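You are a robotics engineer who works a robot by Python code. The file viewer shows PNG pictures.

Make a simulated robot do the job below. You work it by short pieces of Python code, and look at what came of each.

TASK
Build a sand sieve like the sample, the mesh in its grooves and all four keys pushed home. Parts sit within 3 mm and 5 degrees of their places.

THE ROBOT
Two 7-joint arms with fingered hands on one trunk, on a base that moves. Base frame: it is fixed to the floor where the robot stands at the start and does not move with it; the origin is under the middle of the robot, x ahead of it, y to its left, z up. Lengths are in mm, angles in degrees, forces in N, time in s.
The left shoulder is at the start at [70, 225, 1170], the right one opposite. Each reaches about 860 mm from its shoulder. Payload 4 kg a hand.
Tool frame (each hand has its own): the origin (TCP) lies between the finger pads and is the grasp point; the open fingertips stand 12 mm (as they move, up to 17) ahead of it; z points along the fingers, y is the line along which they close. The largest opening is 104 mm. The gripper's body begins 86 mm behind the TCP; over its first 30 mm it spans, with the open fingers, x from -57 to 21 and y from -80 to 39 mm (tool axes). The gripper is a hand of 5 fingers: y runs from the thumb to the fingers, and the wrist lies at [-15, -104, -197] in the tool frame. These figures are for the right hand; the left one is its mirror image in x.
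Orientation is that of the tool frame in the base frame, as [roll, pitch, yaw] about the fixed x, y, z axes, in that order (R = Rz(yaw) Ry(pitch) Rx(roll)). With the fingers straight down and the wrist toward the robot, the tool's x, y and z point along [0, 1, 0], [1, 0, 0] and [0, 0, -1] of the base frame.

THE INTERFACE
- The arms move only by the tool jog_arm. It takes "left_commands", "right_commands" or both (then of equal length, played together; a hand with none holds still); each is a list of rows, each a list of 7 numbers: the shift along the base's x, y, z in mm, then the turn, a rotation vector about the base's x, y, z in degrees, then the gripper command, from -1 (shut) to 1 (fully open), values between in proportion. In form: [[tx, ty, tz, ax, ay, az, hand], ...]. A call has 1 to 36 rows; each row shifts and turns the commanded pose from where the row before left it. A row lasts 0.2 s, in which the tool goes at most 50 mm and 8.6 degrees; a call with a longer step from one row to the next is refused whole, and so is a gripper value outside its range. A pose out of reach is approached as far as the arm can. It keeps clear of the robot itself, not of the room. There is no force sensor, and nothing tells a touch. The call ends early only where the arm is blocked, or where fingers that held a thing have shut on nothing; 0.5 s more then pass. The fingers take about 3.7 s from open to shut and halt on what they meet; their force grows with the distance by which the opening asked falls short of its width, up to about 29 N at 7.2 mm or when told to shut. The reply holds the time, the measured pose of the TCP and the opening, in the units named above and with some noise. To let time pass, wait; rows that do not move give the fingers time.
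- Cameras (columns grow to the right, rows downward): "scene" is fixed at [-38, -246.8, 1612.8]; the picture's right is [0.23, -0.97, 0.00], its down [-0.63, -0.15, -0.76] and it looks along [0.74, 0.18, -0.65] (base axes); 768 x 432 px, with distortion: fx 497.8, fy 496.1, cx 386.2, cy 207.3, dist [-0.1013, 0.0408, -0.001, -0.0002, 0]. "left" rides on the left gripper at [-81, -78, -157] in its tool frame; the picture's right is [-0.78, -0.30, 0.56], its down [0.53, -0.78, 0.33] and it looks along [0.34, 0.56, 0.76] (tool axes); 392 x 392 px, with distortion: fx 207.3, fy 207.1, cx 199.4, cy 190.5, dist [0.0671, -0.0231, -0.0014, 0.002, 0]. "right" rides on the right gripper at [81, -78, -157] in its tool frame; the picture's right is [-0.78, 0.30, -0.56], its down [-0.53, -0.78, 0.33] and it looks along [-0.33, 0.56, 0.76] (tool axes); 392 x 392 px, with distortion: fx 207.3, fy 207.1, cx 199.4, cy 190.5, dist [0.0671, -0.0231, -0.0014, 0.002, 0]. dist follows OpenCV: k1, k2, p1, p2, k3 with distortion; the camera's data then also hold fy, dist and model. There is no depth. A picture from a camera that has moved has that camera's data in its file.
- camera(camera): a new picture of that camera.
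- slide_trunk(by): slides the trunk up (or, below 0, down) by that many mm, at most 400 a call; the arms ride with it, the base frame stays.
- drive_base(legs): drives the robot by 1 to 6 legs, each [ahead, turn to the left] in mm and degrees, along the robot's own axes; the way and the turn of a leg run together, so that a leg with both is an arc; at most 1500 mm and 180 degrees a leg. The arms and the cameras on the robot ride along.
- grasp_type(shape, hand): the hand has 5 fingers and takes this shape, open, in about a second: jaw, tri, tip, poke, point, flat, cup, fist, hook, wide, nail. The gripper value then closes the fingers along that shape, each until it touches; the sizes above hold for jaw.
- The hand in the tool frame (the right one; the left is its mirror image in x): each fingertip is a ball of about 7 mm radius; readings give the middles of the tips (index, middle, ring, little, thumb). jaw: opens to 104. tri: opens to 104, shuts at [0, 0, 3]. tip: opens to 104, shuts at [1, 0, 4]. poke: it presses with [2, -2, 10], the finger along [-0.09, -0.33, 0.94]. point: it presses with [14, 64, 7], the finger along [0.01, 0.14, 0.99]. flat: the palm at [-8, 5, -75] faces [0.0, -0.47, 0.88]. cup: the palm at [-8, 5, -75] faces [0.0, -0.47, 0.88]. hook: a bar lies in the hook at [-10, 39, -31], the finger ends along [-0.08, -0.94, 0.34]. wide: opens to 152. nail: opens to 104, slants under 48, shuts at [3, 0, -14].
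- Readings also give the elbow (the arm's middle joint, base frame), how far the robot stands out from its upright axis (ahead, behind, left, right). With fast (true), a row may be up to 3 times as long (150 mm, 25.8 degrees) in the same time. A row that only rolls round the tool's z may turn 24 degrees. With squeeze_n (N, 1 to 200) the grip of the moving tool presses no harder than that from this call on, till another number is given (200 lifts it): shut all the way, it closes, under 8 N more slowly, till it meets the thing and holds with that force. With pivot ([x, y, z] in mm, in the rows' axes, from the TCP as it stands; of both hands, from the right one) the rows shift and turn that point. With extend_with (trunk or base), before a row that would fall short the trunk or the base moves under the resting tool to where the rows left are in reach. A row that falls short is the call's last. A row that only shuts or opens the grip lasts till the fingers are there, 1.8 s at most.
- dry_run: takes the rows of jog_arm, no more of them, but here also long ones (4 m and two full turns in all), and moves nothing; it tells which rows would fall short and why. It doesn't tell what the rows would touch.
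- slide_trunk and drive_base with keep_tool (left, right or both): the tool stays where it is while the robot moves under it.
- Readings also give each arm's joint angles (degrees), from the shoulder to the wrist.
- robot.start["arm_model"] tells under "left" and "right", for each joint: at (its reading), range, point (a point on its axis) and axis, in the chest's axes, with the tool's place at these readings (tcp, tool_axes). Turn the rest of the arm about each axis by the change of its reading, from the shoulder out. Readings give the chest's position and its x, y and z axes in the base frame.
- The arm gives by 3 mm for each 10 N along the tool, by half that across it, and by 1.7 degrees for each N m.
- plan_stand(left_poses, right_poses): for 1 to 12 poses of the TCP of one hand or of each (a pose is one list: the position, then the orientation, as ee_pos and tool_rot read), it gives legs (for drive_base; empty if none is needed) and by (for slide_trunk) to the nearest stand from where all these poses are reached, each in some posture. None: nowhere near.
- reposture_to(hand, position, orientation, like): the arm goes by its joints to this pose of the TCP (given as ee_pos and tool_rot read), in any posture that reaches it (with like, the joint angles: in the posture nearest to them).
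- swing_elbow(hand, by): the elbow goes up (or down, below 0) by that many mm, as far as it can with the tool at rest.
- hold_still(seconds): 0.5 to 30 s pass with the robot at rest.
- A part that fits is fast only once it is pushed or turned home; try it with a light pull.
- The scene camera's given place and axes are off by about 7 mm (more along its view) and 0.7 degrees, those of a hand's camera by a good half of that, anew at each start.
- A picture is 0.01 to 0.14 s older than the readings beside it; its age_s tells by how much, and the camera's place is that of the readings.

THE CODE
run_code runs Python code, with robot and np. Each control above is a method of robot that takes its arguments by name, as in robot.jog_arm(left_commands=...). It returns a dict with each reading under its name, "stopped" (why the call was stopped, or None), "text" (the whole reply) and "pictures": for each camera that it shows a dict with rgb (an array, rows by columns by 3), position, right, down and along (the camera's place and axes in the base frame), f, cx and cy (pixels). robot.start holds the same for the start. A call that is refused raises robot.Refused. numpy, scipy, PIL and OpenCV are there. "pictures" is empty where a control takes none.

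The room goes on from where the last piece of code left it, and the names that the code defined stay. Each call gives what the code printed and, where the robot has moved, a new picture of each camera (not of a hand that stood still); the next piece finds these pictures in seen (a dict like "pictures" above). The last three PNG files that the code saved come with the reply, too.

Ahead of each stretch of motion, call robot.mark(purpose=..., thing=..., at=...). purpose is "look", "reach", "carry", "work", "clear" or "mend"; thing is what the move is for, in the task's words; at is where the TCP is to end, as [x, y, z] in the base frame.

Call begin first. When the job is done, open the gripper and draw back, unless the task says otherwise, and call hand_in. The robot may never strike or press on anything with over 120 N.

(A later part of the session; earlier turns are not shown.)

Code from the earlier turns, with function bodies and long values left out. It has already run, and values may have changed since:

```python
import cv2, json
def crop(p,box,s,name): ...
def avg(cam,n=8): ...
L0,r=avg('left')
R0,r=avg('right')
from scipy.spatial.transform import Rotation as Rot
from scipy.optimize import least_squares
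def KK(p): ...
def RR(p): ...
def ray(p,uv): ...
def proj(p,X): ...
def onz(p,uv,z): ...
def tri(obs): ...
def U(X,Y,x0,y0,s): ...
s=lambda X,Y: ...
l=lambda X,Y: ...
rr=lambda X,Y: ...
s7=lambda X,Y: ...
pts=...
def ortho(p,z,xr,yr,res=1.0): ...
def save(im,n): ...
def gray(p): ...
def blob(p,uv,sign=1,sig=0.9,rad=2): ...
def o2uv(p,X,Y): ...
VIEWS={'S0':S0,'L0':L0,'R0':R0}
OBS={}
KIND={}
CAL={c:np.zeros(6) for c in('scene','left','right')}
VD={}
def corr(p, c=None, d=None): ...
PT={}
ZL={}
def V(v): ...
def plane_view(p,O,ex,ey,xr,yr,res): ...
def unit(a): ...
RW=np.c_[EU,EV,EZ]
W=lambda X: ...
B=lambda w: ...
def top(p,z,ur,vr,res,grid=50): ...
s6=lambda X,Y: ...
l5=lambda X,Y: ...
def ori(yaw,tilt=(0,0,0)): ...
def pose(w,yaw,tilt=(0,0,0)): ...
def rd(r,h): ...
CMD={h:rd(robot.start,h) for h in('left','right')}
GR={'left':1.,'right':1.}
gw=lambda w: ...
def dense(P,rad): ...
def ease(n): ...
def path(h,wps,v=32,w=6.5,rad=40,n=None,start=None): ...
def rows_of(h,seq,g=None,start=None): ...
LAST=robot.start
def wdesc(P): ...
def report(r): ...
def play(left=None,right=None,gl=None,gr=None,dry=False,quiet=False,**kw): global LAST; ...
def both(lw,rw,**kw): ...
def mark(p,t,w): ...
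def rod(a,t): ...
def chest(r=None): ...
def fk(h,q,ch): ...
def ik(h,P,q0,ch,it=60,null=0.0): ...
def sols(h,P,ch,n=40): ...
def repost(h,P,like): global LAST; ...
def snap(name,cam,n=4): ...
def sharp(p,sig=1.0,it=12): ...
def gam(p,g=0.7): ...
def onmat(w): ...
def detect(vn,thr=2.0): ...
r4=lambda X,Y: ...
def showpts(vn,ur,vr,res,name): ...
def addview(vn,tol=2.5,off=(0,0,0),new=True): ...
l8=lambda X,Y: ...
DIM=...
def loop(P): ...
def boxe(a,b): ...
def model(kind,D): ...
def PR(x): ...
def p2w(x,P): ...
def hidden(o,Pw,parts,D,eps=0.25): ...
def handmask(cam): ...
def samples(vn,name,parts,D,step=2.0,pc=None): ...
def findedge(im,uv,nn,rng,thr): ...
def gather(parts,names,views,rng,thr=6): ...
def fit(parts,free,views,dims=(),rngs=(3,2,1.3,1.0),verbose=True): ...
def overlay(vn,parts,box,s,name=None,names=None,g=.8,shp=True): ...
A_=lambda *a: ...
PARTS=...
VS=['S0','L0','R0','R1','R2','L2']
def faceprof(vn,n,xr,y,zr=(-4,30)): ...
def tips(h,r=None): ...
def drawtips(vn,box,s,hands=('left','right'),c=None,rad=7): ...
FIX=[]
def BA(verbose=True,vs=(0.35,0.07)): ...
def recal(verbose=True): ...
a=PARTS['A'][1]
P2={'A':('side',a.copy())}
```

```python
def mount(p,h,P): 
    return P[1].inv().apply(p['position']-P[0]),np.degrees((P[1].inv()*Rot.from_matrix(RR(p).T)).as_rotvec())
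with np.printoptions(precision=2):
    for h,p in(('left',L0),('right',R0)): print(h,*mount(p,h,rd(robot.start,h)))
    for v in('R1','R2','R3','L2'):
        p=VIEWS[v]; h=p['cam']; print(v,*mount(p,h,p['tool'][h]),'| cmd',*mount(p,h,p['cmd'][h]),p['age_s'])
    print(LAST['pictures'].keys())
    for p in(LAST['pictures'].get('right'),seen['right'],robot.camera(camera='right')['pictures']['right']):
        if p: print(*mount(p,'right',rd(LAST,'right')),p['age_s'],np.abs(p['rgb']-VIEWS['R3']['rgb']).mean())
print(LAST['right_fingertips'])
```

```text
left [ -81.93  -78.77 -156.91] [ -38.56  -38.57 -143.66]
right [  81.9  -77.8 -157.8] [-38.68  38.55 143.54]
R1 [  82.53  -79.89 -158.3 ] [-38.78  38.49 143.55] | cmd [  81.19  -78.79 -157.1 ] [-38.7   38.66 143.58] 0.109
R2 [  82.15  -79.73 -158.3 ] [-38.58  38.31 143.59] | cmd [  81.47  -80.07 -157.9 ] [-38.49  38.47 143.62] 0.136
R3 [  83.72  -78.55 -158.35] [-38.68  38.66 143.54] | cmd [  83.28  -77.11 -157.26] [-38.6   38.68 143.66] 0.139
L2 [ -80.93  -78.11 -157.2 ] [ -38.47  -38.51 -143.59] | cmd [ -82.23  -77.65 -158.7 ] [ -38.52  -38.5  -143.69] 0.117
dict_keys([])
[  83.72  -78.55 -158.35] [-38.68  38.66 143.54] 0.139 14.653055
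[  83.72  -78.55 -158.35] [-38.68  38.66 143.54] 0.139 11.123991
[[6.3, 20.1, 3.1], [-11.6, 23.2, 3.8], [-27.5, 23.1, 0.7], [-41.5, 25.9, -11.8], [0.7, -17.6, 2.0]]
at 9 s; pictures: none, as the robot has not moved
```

```python
old=VIEWS['R3']; p=snap('R3','right'); print(p['rgb'].mean((0,1)),old['rgb'].mean((0,1)))
for v,h in(('L0','left'),('R0','right')): VIEWS[v]['tool']={h:rd(robot.start,h)}; VIEWS[v]['cmd']={h:rd(robot.start,h)}
MNT={'right':(A_(81.5,-78.3,-157.4),Rot.from_rotvec(np.radians([-38.6,38.55,143.58]))),'left':(A_(-81.5,-78.3,-157.4),Rot.from_rotvec(np.radians([-38.6,-38.55,-143.58])))}
def setpose(p,mode):
    if p['cam']=='scene': return
    if 'given' not in p: p['given']={k:p[k] for k in('position','right','down','along')}
    if mode=='given': p.update(p['given']); return
    h=p['cam']; P=p[mode][h]; p['position']=P[0]+P[1].apply(MNT[h][0]); p['right'],p['down'],p['along']=(P[1]*MNT[h][1]).as_matrix().T
print(addview('R3',2.5,(-2,-1,0)))
OBS['mortAL']['R3']=np.array(U(218,246,0,100,4)); OBS['mortBR']['R3']=np.array(U(889,94,0,100,4))
OBS['s12']['R3']=blob(VIEWS['R3'],U(548,597,0,100,4),sig=1.6)[0]
FIXs=list(FIX); FIX.clear()
for mode in('given','cmd','tool'):
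    for p in VIEWS.values(): setpose(p,mode)
    print(mode); BA(vs=(1.0,0.1))
```

```text
[129.9 121.5 107.5] [128.3 120.  106.1]
10
given
scene [  0.1    0.62 -10.01   0.3   -0.43  -0.42] +- [2.25 2.21 2.96 0.07 0.11 0.11]
left [-0.41 -3.3   1.77  0.32 -0.02 -0.18] +- [1.58 1.38 2.07 0.12 0.12 0.13]
right [-2.51 -2.47  2.06 -0.01 -0.18  0.09] +- [1.59 1.51 2.06 0.15 0.12 0.13]
{'h': (881.3, 2.5), 'm': (831.1, 2.5), 'mesh': (854.3, 3.0), 'mortA': (872.8, 2.8), 'mortB': (862.6, 2.8), 'tab': (822.3, 2.5)}
S0 41 med 0.09 None []
L0 35 med 0.1 [ 0.11  0.08 -0.21  0.03 -0.01  0.05] []
R0 16 med 0.1 [-0.44  0.35  0.11  0.02  0.03 -0.02] []
R1 10 med 0.12 [ 0.26  0.51  0.4   0.08 -0.02  0.02] []
R2 15 med 0.16 [ 1.32 -0.09 -0.5  -0.03 -0.02  0.  ] []
L2 15 med 0.09 [-0.21 -0.34  0.31 -0.03  0.05 -0.05] []
S2 14 med 0.07 None []
R3 13 med 0.15 [-0.91 -0.48 -0.19 -0.05  0.02 -0.  ] []
cmd
scene [-1.11  0.37 -9.8   0.28 -0.35 -0.37] +- [2.25 2.21 2.96 0.07 0.11 0.11]
left [-0.41 -3.37  1.83  0.36  0.04 -0.2 ] +- [1.58 1.38 2.07 0.12 0.12 0.13]
right [-3.01 -2.85  1.85 -0.07 -0.11  0.17] +- [1.59 1.51 2.06 0.15 0.12 0.13]
{'h': (881.3, 2.5), 'm': (831.1, 2.5), 'mesh': (854.2, 3.0), 'mortA': (872.7, 2.8), 'mortB': (862.5, 2.8), 'tab': (822.2, 2.5)}
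S0 41 med 0.08 None []
L0 35 med 0.09 [ 0.01  0.03 -0.74  0.01  0.01  0.04] []
R0 16 med 0.09 [-0.27  0.24  0.23  0.01  0.01 -0.  ] []
R1 10 med 0.13 [ 0.16 -0.03  0.34  0.05 -0.01 -0.01] []
R2 15 med 0.14 [-0.32 -0.15 -0.35 -0.02  0.05  0.03] []
L2 15 med 0.1 [-0.16 -0.45  0.84 -0.04  0.03 -0.05] []
S2 14 med 0.08 None []
R3 13 med 0.14 [ 0.72  0.35 -0.41 -0.02 -0.04 -0.03] []
tool
scene [ -1.2    0.88 -11.43   0.29  -0.35  -0.37] +- [2.25 2.21 2.96 0.07 0.11 0.11]
left [-0.26 -2.71  1.56  0.35  0.07 -0.16] +- [1.58 1.38 2.07 0.12 0.12 0.13]
right [-3.3  -2.29  0.25 -0.09 -0.08  0.11] +- [1.59 1.51 2.06 0.15 0.12 0.13]
{'h': (881.2, 2.5), 'm': (830.9, 2.5), 'mesh': (854.2, 3.0), 'mortA': (872.8, 2.8), 'mortB': (862.5, 2.8), 'tab': (822.1, 2.5)}
S0 41 med 0.08 None []
L0 35 med 0.09 [-0.06 -0.12 -0.16  0.02 -0.02  0.08] []
R0 16 med 0.09 [ 0.25  0.02 -0.02  0.01 -0.01 -0.02] []
R1 10 med 0.1 [-0.47  0.38  0.61  0.06  0.01 -0.01] []
R2 15 med 0.14 [ 0.35 -0.26 -0.8  -0.02  0.05  0.01] []
L2 15 med 0.1 [ 0.02 -0.41  0.23 -0.02  0.04 -0.09] []
S2 14 med 0.07 None []
R3 13 med 0.15 [ 0.08  0.4   0.05 -0.03 -0.04  0.  ] []
at 9 s; pictures: none, as the robot has not moved
```

```python
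def mixpose(p,wt=(0.45,0.35,0.2)):
    if p['cam']=='scene': return
    Ps=[];Rs=[]
    for m in('cmd','tool','given'): setpose(p,m); Ps.append(np.array(p['position'])); Rs.append(RR(p).T)
    p['position']=np.average(Ps,0,wt); p['right'],p['down'],p['along']=Rot.from_matrix(Rs).mean(wt).as_matrix().T
def toolof(vn,d=True):
    p=VIEWS[vn]; h=p['cam']; q=corr(p,np.zeros(6),VD.get(vn) if d else None); R=Rot.from_matrix(RR(q).T)*MNT[h][1].inv(); return (q['position']-R.apply(MNT[h][0]),R)
def snap(name,cam,n=4,wt=(0.45,0.35,0.2)):
    p,_=avg(cam,n); p.pop('ims'); p['cam']=cam; p['tool']={h:rd(LAST,h) for h in('left','right')}; p['cmd']=dict(CMD); p['tips']={h:np.array(LAST[h+'_fingertips']) for h in('left','right')}; mixpose(p,wt); VIEWS[name]=p; VD.pop(name,None); return p
for p in VIEWS.values(): mixpose(p)
nt=A_((5.8,31.7,3.5),(-11,31.7,4),(-27.3,33,.2),(0,-32.5,3))
for i,(v,X,uv,s_) in enumerate(FIXs):
    T=toolof(v,False); FIX.append((v,T[0]+T[1].apply(nt[i%4]*[1 if v=='R2' else -1,1,1]),uv,0.8))
recal()
VS=['S0','L0','R0','R1','R2','L2','R3']
fit(PARTS,{n:[0,1,2,3] for n in PARTS},VS,dims=['L','T','H','MS','MW','M0','M1','LB','TE','T0','T1','LT','KH','KL','KW','MA','MB','MT'],rngs=(1.5,1.2,1))
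print(wdesc(toolof('R3')),wdesc(CMD['right']))
overlay('R3',PARTS,(0,100,330,392),4,'a.png')
```

```text
scene [-1.32  0.67 -9.77  0.26 -0.34 -0.33] +- [1.51 1.41 1.27 0.07 0.08 0.07]
left [-0.41 -2.26  2.67  0.42  0.06 -0.16] +- [0.51 0.54 0.85 0.09 0.09 0.08]
right [-3.58 -2.35  1.95 -0.08 -0.13  0.18] +- [0.51 0.58 0.89 0.12 0.1  0.08]
{'h': (880.5, 1.1), 'm': (830.1, 1.0), 'mesh': (853.5, 2.0), 'mortA': (871.9, 1.7), 'mortB': (861.7, 1.6), 'tab': (821.4, 1.0)}
S0 41 med 0.09 None []
L0 35 med 0.1 [ 0.01 -0.01 -0.19 -0.    0.01  0.04] []
R0 16 med 0.1 [-0.05  0.07  0.01  0.01  0.01 -0.  ] []
R1 10 med 0.11 [-0.02  0.08  0.16  0.04 -0.02  0.  ] []
R2 15 med 0.18 [ 0.11 -0.16 -0.19 -0.03  0.02  0.  ] []
L2 15 med 0.11 [-0.15 -0.06  0.18 -0.03  0.02 -0.06] []
S2 14 med 0.08 None []
R3 13 med 0.16 [ 0.11  0.08  0.02 -0.02 -0.03 -0.01] []
shift [ 0.6  0.3 -0.8]
A [719.02  51.64 830.25  90.     0.     0.  ] +- [0.08 0.05 0.21 0.02] [('S0', 218, 0.16), ('L0', 126, 0.19), ('R0', 147, 0.15), ('R1', 178, 0.13), ('R2', 159, 0.16), ('L2', 118, 0.2), ('R3', 169, 0.23)]
B [897.25 198.14 821.42  86.15   0.     0.  ] +- [0.16 0.07 0.19 0.04] [('S0', 214, 0.1), ('L0', 193, 0.15), ('R0', 100, 0.11), ('R1', 134, 0.14), ('R2', 178, 0.13), ('L2', 12, 0.24), ('R3', 148, 0.13)]
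E1 [ 603.85 -148.01  830.68   -0.01    0.      0.  ] +- [0.07 0.05 0.16 0.03] [('S0', 224, 0.08), ('R0', 200, 0.17), ('R1', 175, 0.12), ('R2', 101, 0.3), ('L2', 124, 0.15), ('R3', 31, 0.31)]
E2 [ 603.7  -205.98  830.58   -0.1     0.      0.  ] +- [0.09 0.06 0.18 0.03] [('S0', 196, 0.13), ('R0', 217, 0.21), ('R1', 98, 0.22), ('R2', 49, 0.26), ('L2', 79, 0.14)]
M [569.07  86.68 851.31  90.05   0.     0.  ] +- [0.06 0.1  0.18 0.04] [('S0', 182, 0.16), ('L0', 93, 0.1), ('R0', 46, 0.07), ('R1', 92, 0.16), ('R2', 60, 0.13), ('L2', 131, 0.14), ('R3', 51, 0.09)]
{'L': (159.51, 0.07), 'T': (16.2, 0.1), 'H': (59.16, 0.15), 'MS': (127.68, 0.06), 'MW': (16.74, 0.09), 'M0': (28.2, 0.19), 'M1': (49.88, 0.19), 'LB': (84.45, 0.09), 'TE': (16.4, 0.08), 'T0': (28.1, 0.26), 'T1': (49.46, 0.17), 'LT': (130.89, 0.09), 'KH': (105.8, 0.09), 'KL': (11.37, 0.15), 'KW': (7.75, 0.16), 'MA': (125.1, 0.14), 'MB': (89.85, 0.06), 'MT': (1.28, 0.48)}
(array([720. ,  54.4, 875.3]), np.float64(0.03), [0.04, -0.05]) (array([719. ,  54.1, 875.6]), np.float64(0.08), [0.0, 0.0])
at 9 s; pictures: a.png
```

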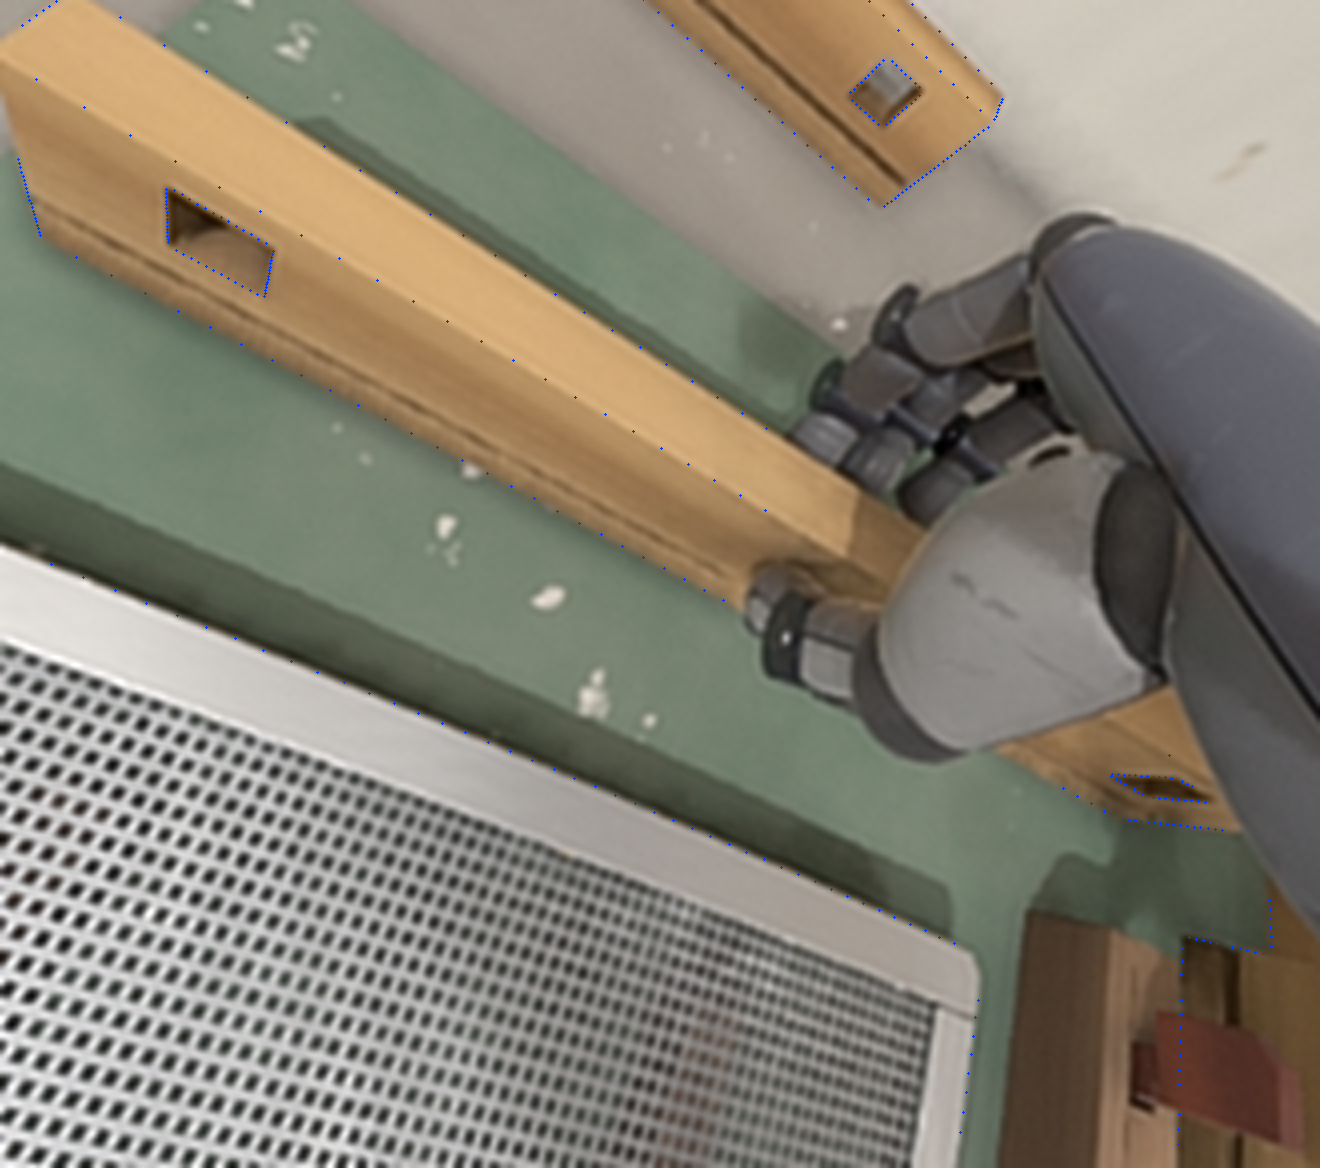

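```python
def shifted(h,d=(0,0,0),rot=(0,0,0),about=None,P=None):
    p,R=P or CMD[h]; Q=Rot.from_rotvec(np.radians(B(rot))); c=p if about is None else B(about)
    return (c+Q.apply(p-c)+B(d),Q*R)
def register(vn,static,rngs=(2.5,1.5,1),sig=(0.8,0.15),verbose=True,parts=None):
    parts=parts or PARTS; VD.setdefault(vn,np.zeros(6))
    for rng in rngs:
        M=gather(parts,static,[vn],rng); Xs=[];us=[]
        ns=[n for n in PT if n[0]=='s' and n in OBS]; PP=np.array([PT[n] for n in ns])
        for uv,w,k in detect(vn):
            d=np.linalg.norm(W(PP)-w,axis=1); i=d.argmin()
            if d[i]<rng+.5: Xs.append(PP[i]);us.append(uv)
        def f(d):
            pc=corr(VIEWS[vn],None,d); r=[d/np.repeat(sig,3)]; c=.3*rng; rob=lambda e:np.sign(e)*c*np.sqrt(np.log1p((e/c)**2))/0.3
            for _,_,n,I,F,q,nn,wt in M:
                E=model(parts[n][0],DIM)[0]; r.append(.6*wt*rob(((proj(pc,B(p2w(parts[n][1],E[I,0]*(1-F)+E[I,1]*F)))-q)*nn).sum(1)))
            if Xs: r.append(rob((proj(pc,Xs)-us).ravel()))
            return np.concatenate(r)
        VD[vn]=least_squares(f,VD[vn]).x
    if verbose: print(vn,'specks',len(Xs),'VD',np.round(W(VD[vn][:3]),2).tolist(),np.round(W(VD[vn][3:]),2).tolist(),'tool',*wdesc(toolof(vn)))
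P=shifted('right',(-1,0,0))
play(right=[P,P],gr=-1); print(LAST['right_fingertips'])
snap('R4','right'); snap('S4','scene'); register('R4',['B','M'])
fit(PARTS,{'A':range(6)},['R4','S4'])
overlay('R4',PARTS,(0,80,330,392),4,'a.png')
```

```text
t 9.7 stopped: None
  left [ 469.2  409.2 1031.5] -74.9 [0.0, 0.0] err [-0.8 -0.8  1.5] [0.  0.  0.1] w 49.9 q [  61   50  -31   81   99 -104  -57]
  right [720.1  55.3 876.3] -0.0 [0.1, -0.1] err [2.1 1.2 0.7] [ 0.1 -0.1 -0.1] w 13.2 q [ 73  12 -76  60  38 -70  61]
[[6.1, 13.8, 4.1], [-10.6, 12.9, 5.1], [-26.2, 13.0, 1.2], [-43.0, 15.2, -12.0], [-0.2, -16.1, 2.9]]
R4 specks 10 VD [0.02, -0.46, -0.88] [-0.02, -0.03, -0.01] tool [719.3  54.1 875. ] 0.03 [0.03, -0.07]
A [719.26  51.53 830.7   90.06   0.1   -1.11] +- [0.15 0.11 0.26 0.04 0.12 0.18] [('R4', 163, 0.13), ('S4', 131, 0.21)]
at 10 s; pictures: scene, right, a.png
```

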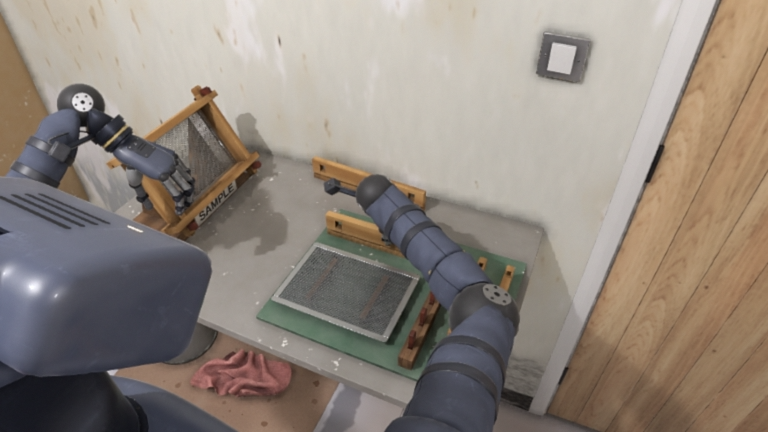

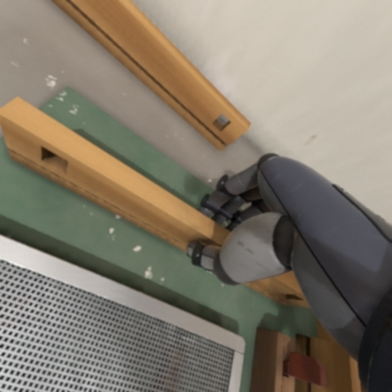

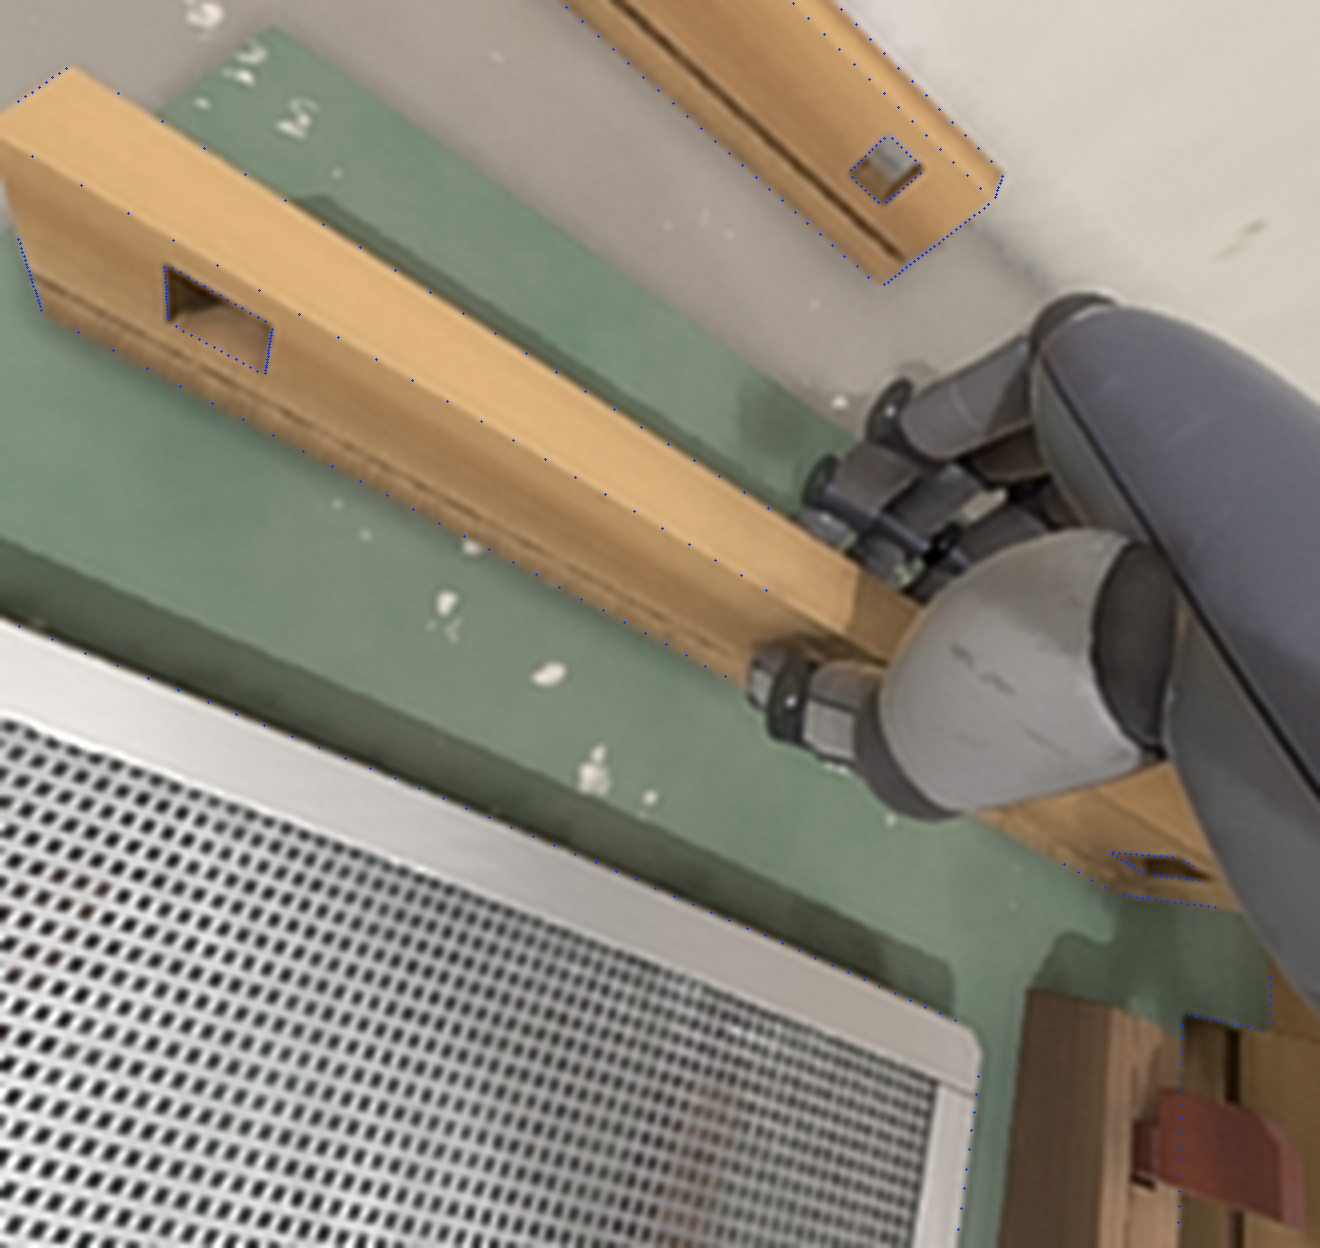

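```python
def partT(x): return (B(x[:3]),Rot.from_matrix(RW@PR(x)))
def T2x(T):
    M=RW.T@T[1].as_matrix(); z=M[:,2]; ax=np.cross([0,0,1],z); t=ax/(np.linalg.norm(ax)+1e-12)*np.arccos(np.clip(z[2],-1,1)); Y=Rot.from_rotvec(-t).as_matrix()@M
    return np.r_[W(T[0]),np.degrees(np.arctan2(Y[1,0],Y[0,0])),np.degrees(t[:2])]
def mul(a,b): return (a[0]+a[1].apply(b[0]),a[1]*b[1])
def inv(a): return (-a[1].inv().apply(a[0]),a[1].inv())
HOLD={}
def hold(h,n,vn): HOLD[h,n]=mul(inv(toolof(vn)),partT(PARTS[n][1]))
def toolfor(h,n,x): return mul(partT(np.array(x,float)),inv(HOLD[h,n]))
def follow(h,n,vn): PARTS[n][1][:]=T2x(mul(toolof(vn),HOLD[h,n]))
hold('right','A','R4'); ZM=830.4
T=toolfor('right','A',(590,224,ZM+8,180,0,0)); print(wdesc(T))
mark('carry','first side',W(T[0])-[0,3,8])
m=both([pose((493,270,965),-90)],[shifted('right',(0,0,50)),shifted('right',(0,0,42),P=T),T],rad=30)
play(**m,gl=gw(38))
snap('R5','right'); snap('L5','left'); snap('S5','scene'); follow('right','A','R5')
register('R5',['M']); register('L5',['M']); follow('right','A','R5'); print(PARTS['A'])
fit(PARTS,{'A':range(6)},['R5','L5'])
overlay('R5',PARTS,(0,80,330,392),3.5,'a.png'); overlay('L5',PARTS,(60,0,392,330),3.5,'b.png')
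```

```text
(array([587.3, 224.9, 882.7]), np.float64(89.97), [-1.04, -0.07])
t 14.0 stopped: None
  left [490.7 270.1 965.4] -89.8 [-0.0, 0.3] err [-2.3  0.1  0.4] [-0.   0.3  0.2] w 35.9 q [ 58  36 -38  86  94 -99 -58]
  right [587.2 225.9 882.4] 90.0 [-0.8, 0.1] err [-0.1  1.1 -0.3] [0.2 0.2 0. ] w 9.5 q [ 75  -2 -76  46  92 -60 -39]
R5 specks 1 VD [0.56, 0.61, 0.22] [0.12, -0.06, -0.05] tool [588.  226.7 883. ] 89.92 [-0.77, -0.05]
L5 specks 9 VD [-0.05, -0.34, -0.19] [-0.05, 0.11, 0.01] tool [491.5 269.6 965. ] -89.87 [-0.05, 0.3]
('side', array([590.7, 226. , 838.7, 179.9,   0.3,   0. ]))
A [593.25 224.55 838.73 180.42  -1.65  -0.88] +- [0.14 0.15 0.29 0.04 0.24 0.14] [('R5', 65, 0.37), ('L5', 77, 0.5)]
at 14 s; pictures: scene, right, left, a.png, b.png
```

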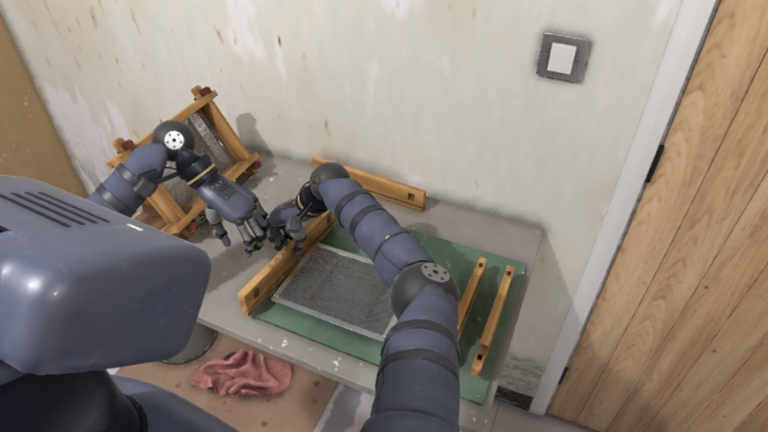

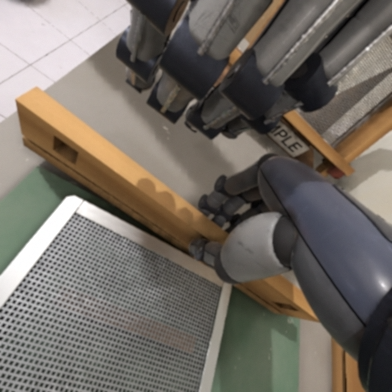

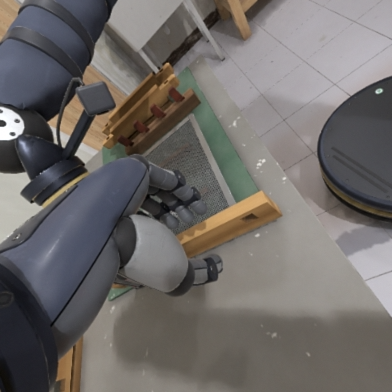

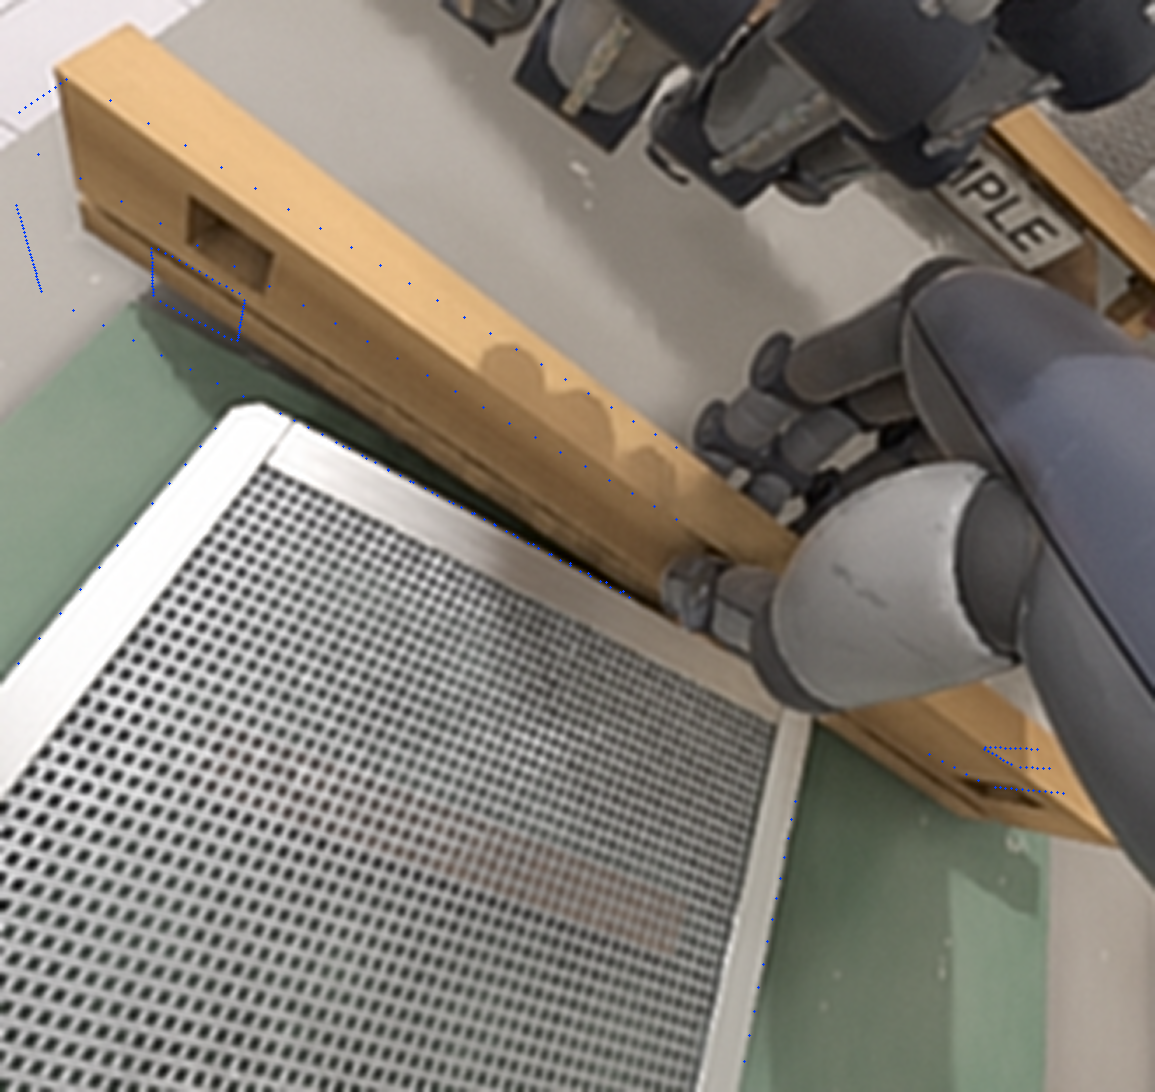

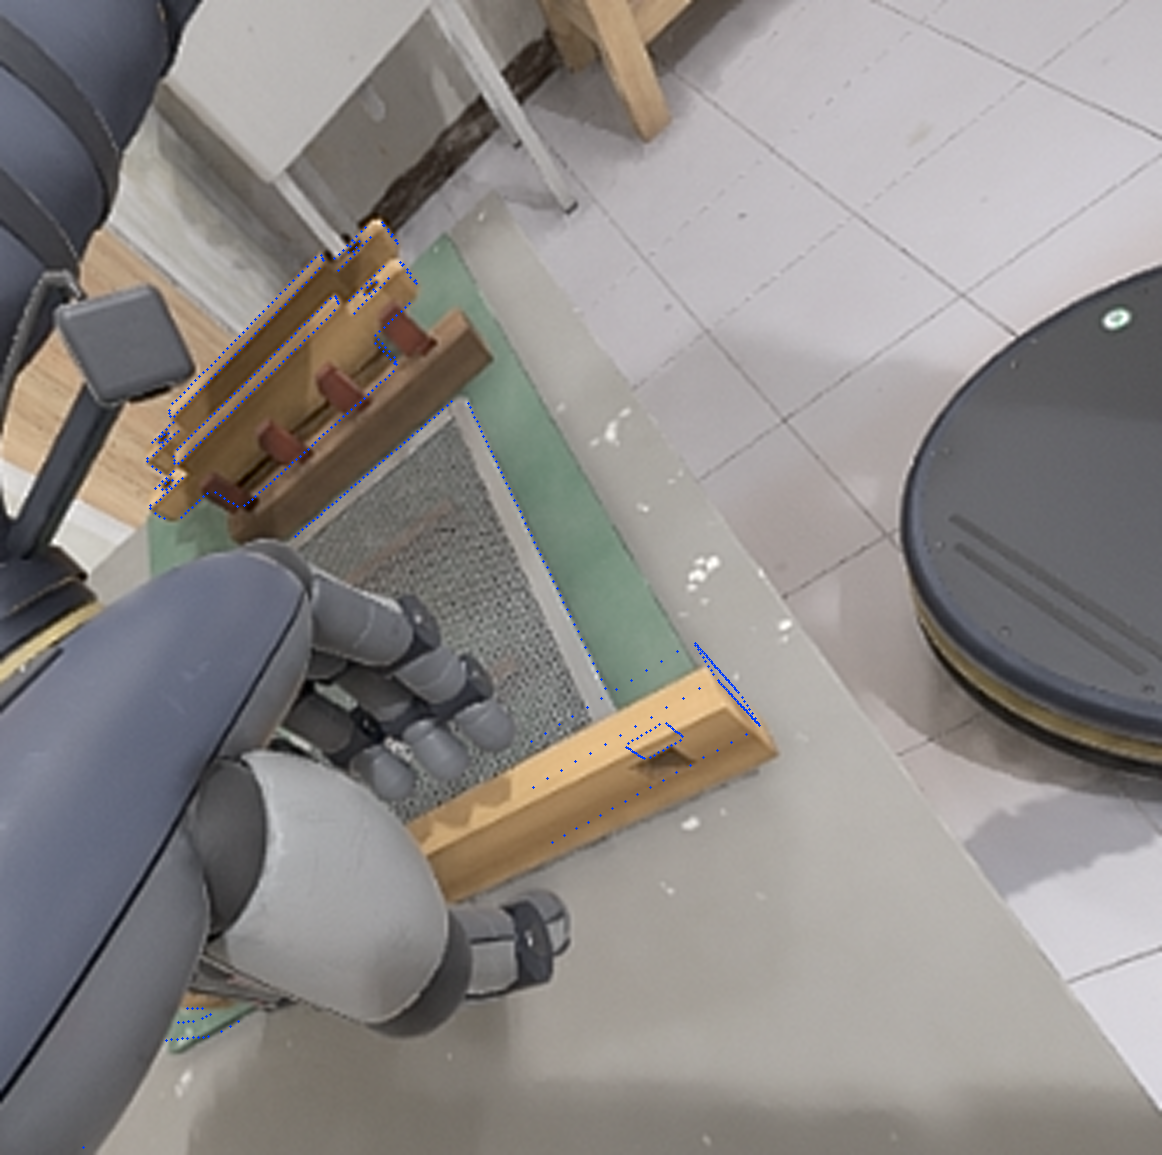

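```python
print(LAST['right_fingertips'])
def initpose(n,cor,free=range(6)):
    x0=PARTS[n][1]; free=list(free)
    def f(y):
        x=x0.copy(); x[free]=y; return np.r_[np.concatenate([proj(V(v),B(p2w(x,P)))[0]-uv for v,P,uv in cor]),(y-x0[free])/10]
    x0[free]=least_squares(f,x0[free]).x; print('init',n,x0)
d=type('d',(),DIM)
initpose('A',[('R5',(d.L,8,d.H),U(57,73,0,80,3.5)),('R5',(d.L,-8,d.H),U(128,26,0,80,3.5)),('R5',(d.L,8,0),U(82,228,0,80,3.5)),('R5',(-d.MS,8,39),U(1000,792,0,80,3.5)),('L5',(d.L,-8,0),U(778,755,60,0,3.5)),('L5',(d.L,8,d.H),U(706,665,60,0,3.5))])
fit(PARTS,{'A':range(6)},['R5','L5'])
register('R5',['M']); register('L5',['M','E1','E2'])
fit(PARTS,{'A':range(6)},['R5','L5'])
P2={n:(k,x.copy()) for n,(k,x) in PARTS.items()}; fit(P2,{'M':[0,1,3]},['S5']);  fit(P2,{'M':[0,1,3]},['S0'])
overlay('R5',PARTS,(0,80,330,392),3.5,'a.png'); crop(gam(sharp(VIEWS['R5'],.9,20),.9),(10,110,110,230),10,'b.png')
```

```text
[[8.6, 12.3, 2.8], [-10.3, 11.1, 3.0], [-26.9, 9.7, -0.1], [-41.9, 8.7, -13.1], [-0.6, -12.9, 2.7]]
init A [591.3 226.7 836.5 175.5   1.7   1.5]
A [590.75 226.55 836.87 175.43   1.51   1.46] +- [0.07 0.11 0.16 0.02 0.13 0.08] [('R5', 210, 0.14), ('L5', 117, 0.18)]
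R5 specks 1 VD [0.56, 0.6, 0.22] [0.12, -0.06, -0.05] tool [588.  226.7 883. ] 89.92 [-0.77, -0.05]
L5 specks 9 VD [-0.03, -0.29, -0.19] [-0.07, 0.12, 0.04] tool [491.6 269.7 965. ] -89.84 [-0.07, 0.3]
A [590.75 226.55 836.85 175.43   1.51   1.47] +- [0.07 0.11 0.16 0.02 0.13 0.08] [('R5', 210, 0.14), ('L5', 117, 0.19)]
M [569.45  86.48 851.31  89.96   0.     0.  ] +- [0.26 0.31 0.2 ] [('S5', 137, 0.11)]
M [569.53  86.7  851.31  89.91   0.     0.  ] +- [0.24 0.22 0.16] [('S0', 182, 0.1)]
at 14 s; pictures: a.png, b.png
```

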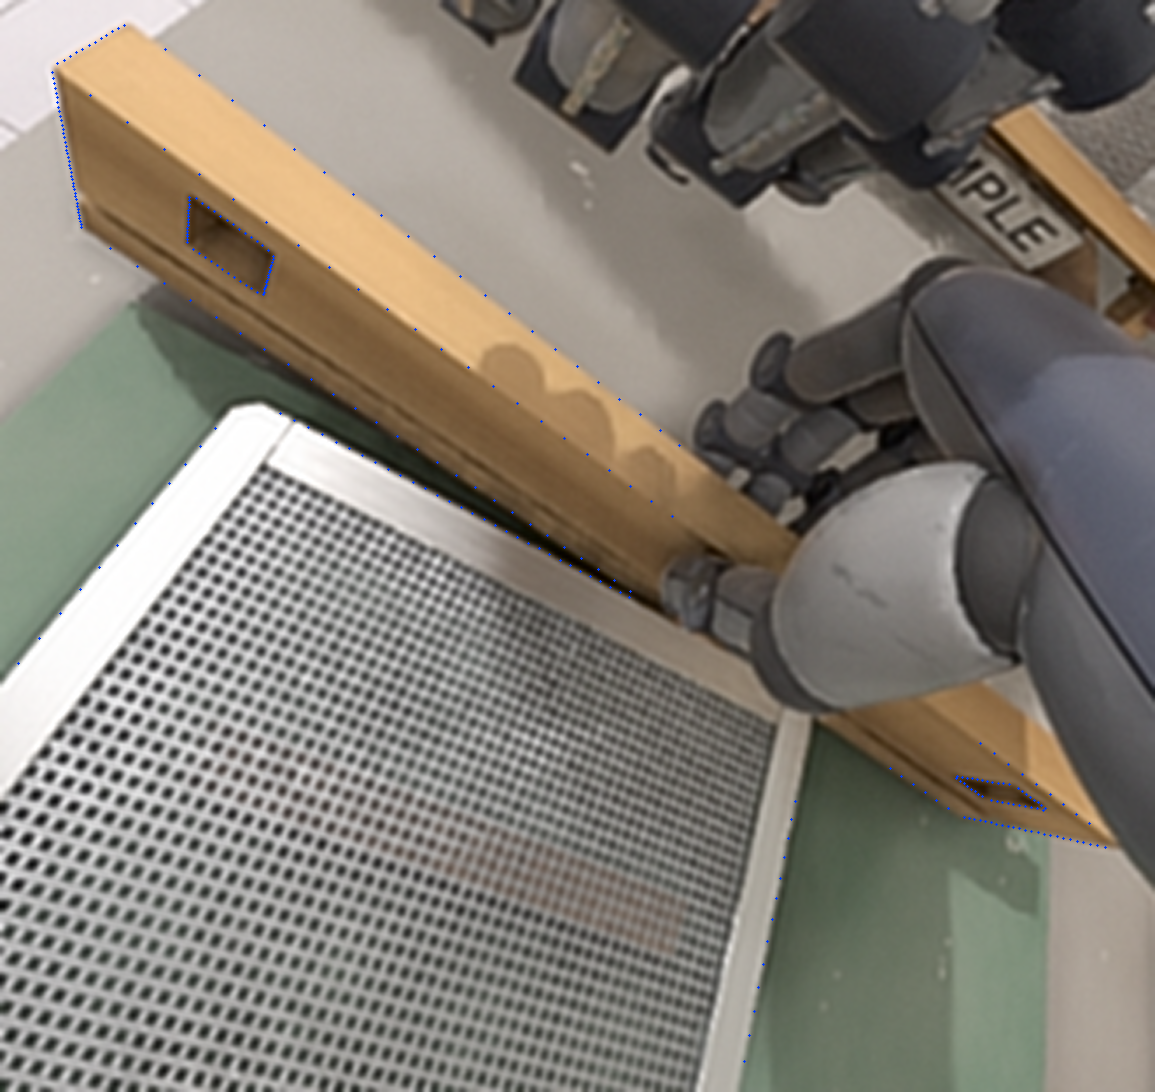

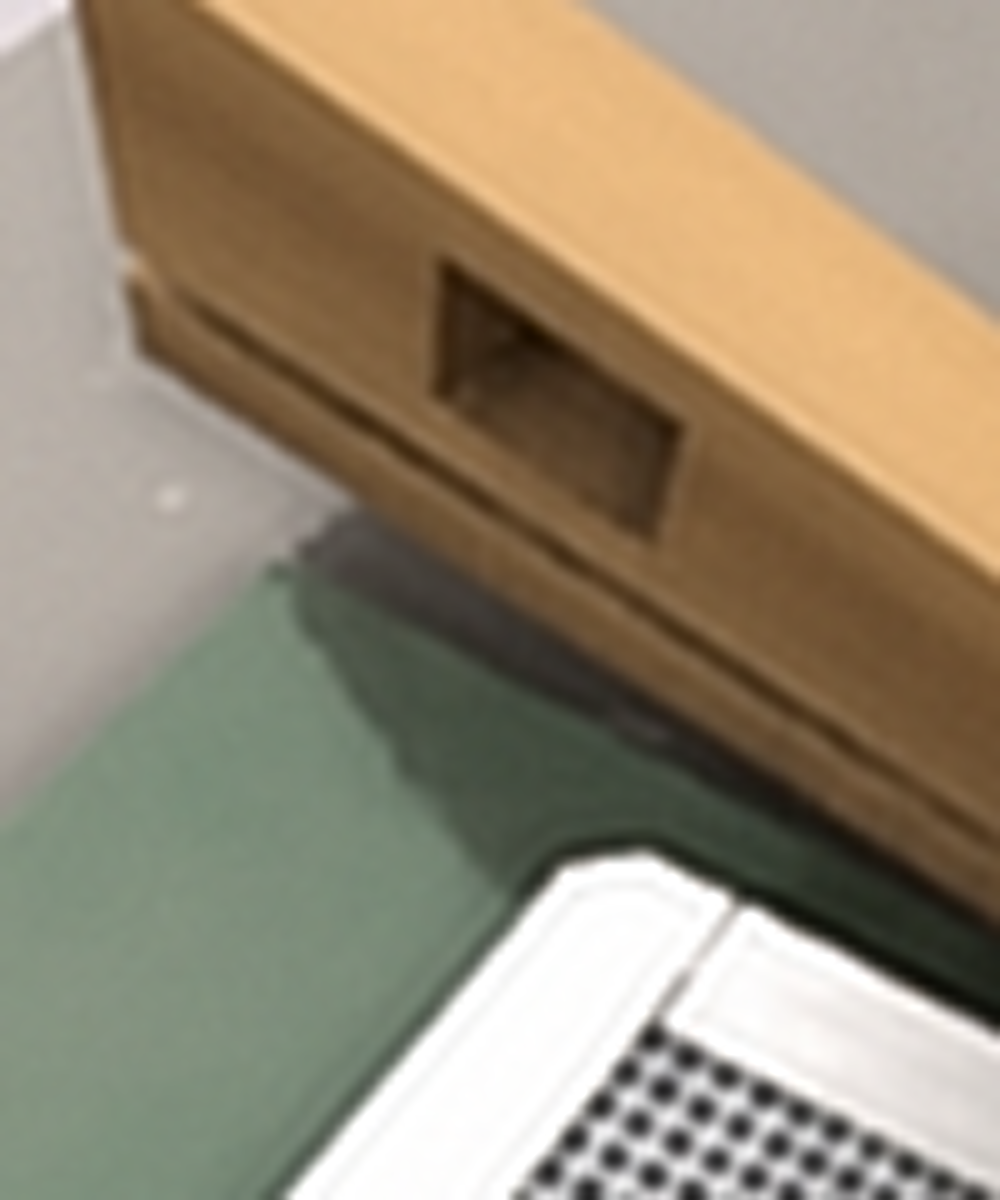

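```python
print('mat corner',W(onz(V('R5'),U(280,567,10,110,10),ZM)),W(onz(V('R5'),U(1047,1000,0,80,3.5),ZM)))
hold('right','A','R5')
T=toolfor('right','A',(590,220.5,ZM,180,0,0)); print(wdesc(T))
play(right=path('right',[shifted('right',(0,0.5,3.5),P=T),T],v=4,w=2,rad=2))
snap('R6','right'); snap('L6','left'); follow('right','A','R6'); register('R6',['M']); VD['L6']=VD['L5'].copy(); register('L6',['M','E1','E2']); follow('right','A','R6')
fit(PARTS,{'A':range(6)},['R6','L6'])
overlay('R6',PARTS,(0,80,330,392),3.5,'a.png')
```

```text
mat corner [445.5 225.4 830.4] [803.1 164.7 830.4]
(array([586. , 221.5, 876.4]), np.float64(94.48), [-2.15, -1.7])
t 15.2 stopped: None
  left [490.7 269.9 965.8] -89.8 [-0.1, 0.3] err [-2.3 -0.1  0.8] [-0.1  0.3  0.2] w 35.9 q [ 58  36 -38  86  94 -99 -58]
  right [586.8 222.  876.3] 94.27 [-1.97, -1.75] err [ 0.8  0.5 -0.1] [ 0.2 -0.1 -0.2] w 9.6 q [ 78  -2 -84  46 100 -58 -45]
R6 specks 3 VD [-0.59, 0.74, 0.3] [0.12, -0.02, -0.08] tool [586.1 223.2 876.8] 94.27 [-1.92, -1.75]
L6 specks 9 VD [-0.35, -0.14, -0.0] [-0.07, 0.08, 0.04] tool [491.4 269.7 965.4] -89.84 [-0.11, 0.26]
A [589.65 222.66 831.18 180.18   1.11   0.09] +- [0.07 0.13 0.18 0.03 0.16 0.08] [('R6', 190, 0.22), ('L6', 127, 0.21)]
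at 15 s; pictures: scene, right, a.png
```

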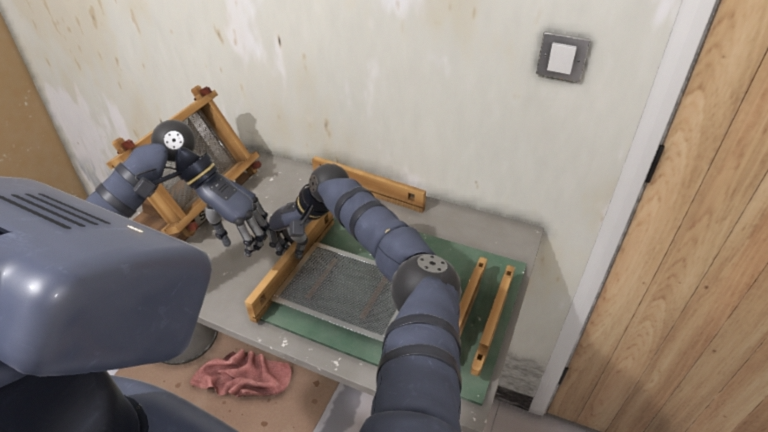

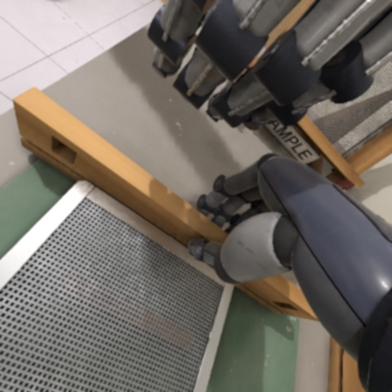

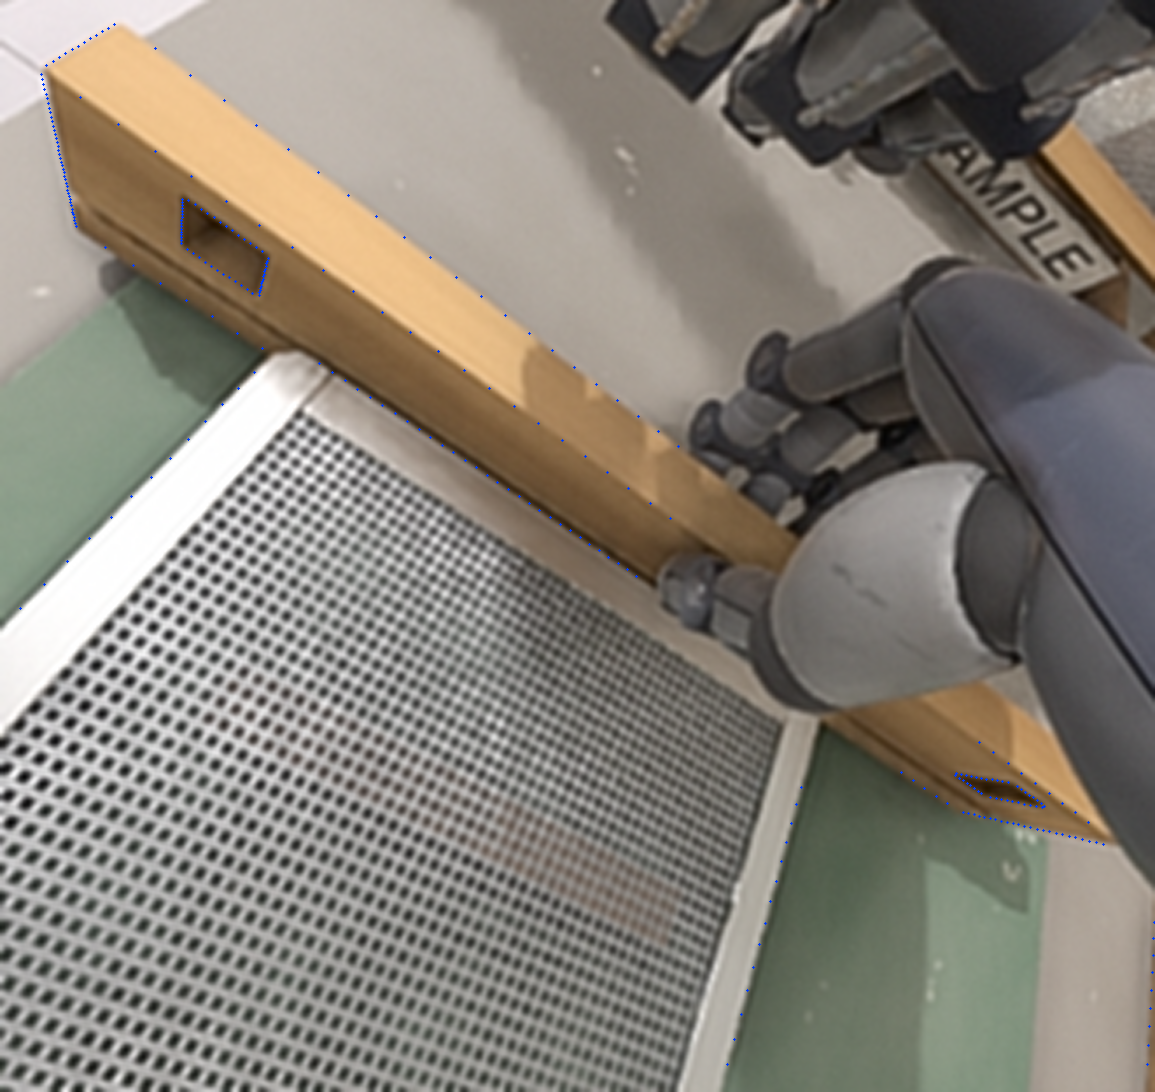

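```python
def shape(h,s_):
    global LAST
    LAST=robot.grasp_type(shape=s_,hand=h); GR[h]=1.; print(LAST[h+'_width'],LAST[h+'_fingertips'])
mark('reach','first side',(494,221,874))
shape('left','tri')
Lp=path('left',[pose((494,262,915),-90),pose((494,221,912),-90),pose((494,221,874),-90)],v=12,rad=20); print(len(Lp))
Rp=path('right',[shifted('right',(0,-1.2,0),(-0.7,0,0)),shifted('right',(0,-1.2,-0.6),(-0.7,0,0))],n=len(Lp))
play(left=Lp,right=Rp,gl=gw(32),dry=True)
```

```text
96.8 [[-9.4, 57.0, 4.2], [10.2, 57.7, 4.3], [25.0, -8.3, -50.6], [36.6, -7.7, -55.2], [0.0, -58.5, 1.4]]
12
12 every row is in reach
left fingertips at the last pose, as now bent (base frame): [[504.0, 80.0, 871.0], [522.0, 75.0, 871.0], [549.0, 138.0, 926.0], [560.0, 137.0, 932.0], [533.0, 192.0, 873.0]]
right fingertips at the last pose, as now bent (base frame): [[610.0, 130.0, 872.0], [627.0, 127.0, 872.0], [643.0, 125.0, 876.0], [658.0, 122.0, 889.0], [614.0, 105.0, 873.0]]
at 16 s; pictures: scene, left
```

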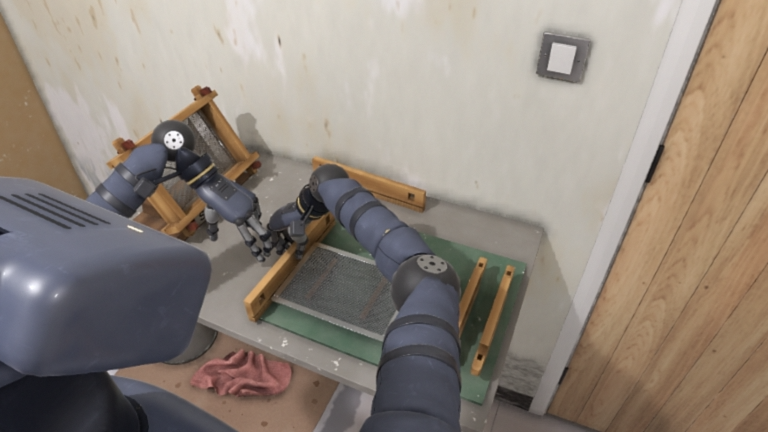

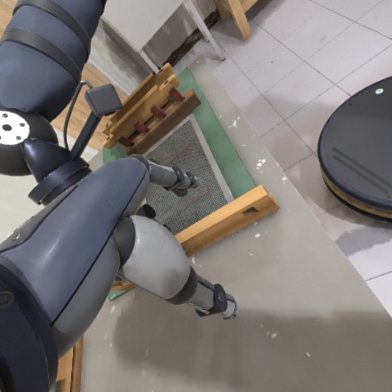

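```python
Lp=path('left',[pose((495,262,915),-90),pose((495,221,912),-90),pose((495,221,873),-90)],n=15,rad=20)
Rp=path('right',[shifted('right',(0,-1.2,0),(-0.7,0,0)),shifted('right',(0,-1.2,-0.6),(-0.7,0,0))],n=len(Lp))
play(left=Lp,right=Rp,gl=gw(32)); print(LAST['left_fingertips'])
snap('R7','right'); snap('L7','left'); snap('S7','scene'); register('R7',['M']); register('L7',['M','E1'])
fit(PARTS,{'A':range(6)},['R7','L7'])
overlay('R7',PARTS,(0,80,330,392),3,'a.png'); overlay('L7',PARTS,(60,0,392,330),3.5,'b.png')
```

```text
t 21.6 stopped: None
  left [492.6 220.5 872.9] -89.8 [-0.1, 0.3] err [-2.4 -0.5 -0.1] [-0.1  0.3  0.2] w 30.5 q [ 50  32 -44  86  87 -89 -61]
  right [587.1 219.8 875.9] 94.36 [-2.77, -1.82] err [ 1.2 -0.5  0.1] [ 0.1 -0.1 -0.1] w 8.8 q [ 78  -2 -84  45  99 -59 -44]
[[-9.2, 22.4, 4.4], [8.5, 22.7, 3.5], [25.7, -7.4, -56.1], [35.4, -7.9, -62.4], [-0.9, -24.7, 2.9]]
R7 specks 0 VD [-0.89, -0.09, 0.34] [-0.02, 0.08, 0.04] tool [585.4 220.1 876.2] 94.46 [-2.83, -1.71]
L7 specks 3 VD [-0.15, 0.37, 0.04] [-0.08, 0.09, 0.1] tool [493.4 220.9 872.9] -89.79 [-0.12, 0.26]
A [587.3  220.67 827.74 179.79  -0.08   0.75] +- [0.12 0.15 0.26 0.04 0.18 0.11] [('R7', 64, 0.35), ('L7', 115, 0.48)]
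at 22 s; pictures: scene, left, a.png, b.png
```

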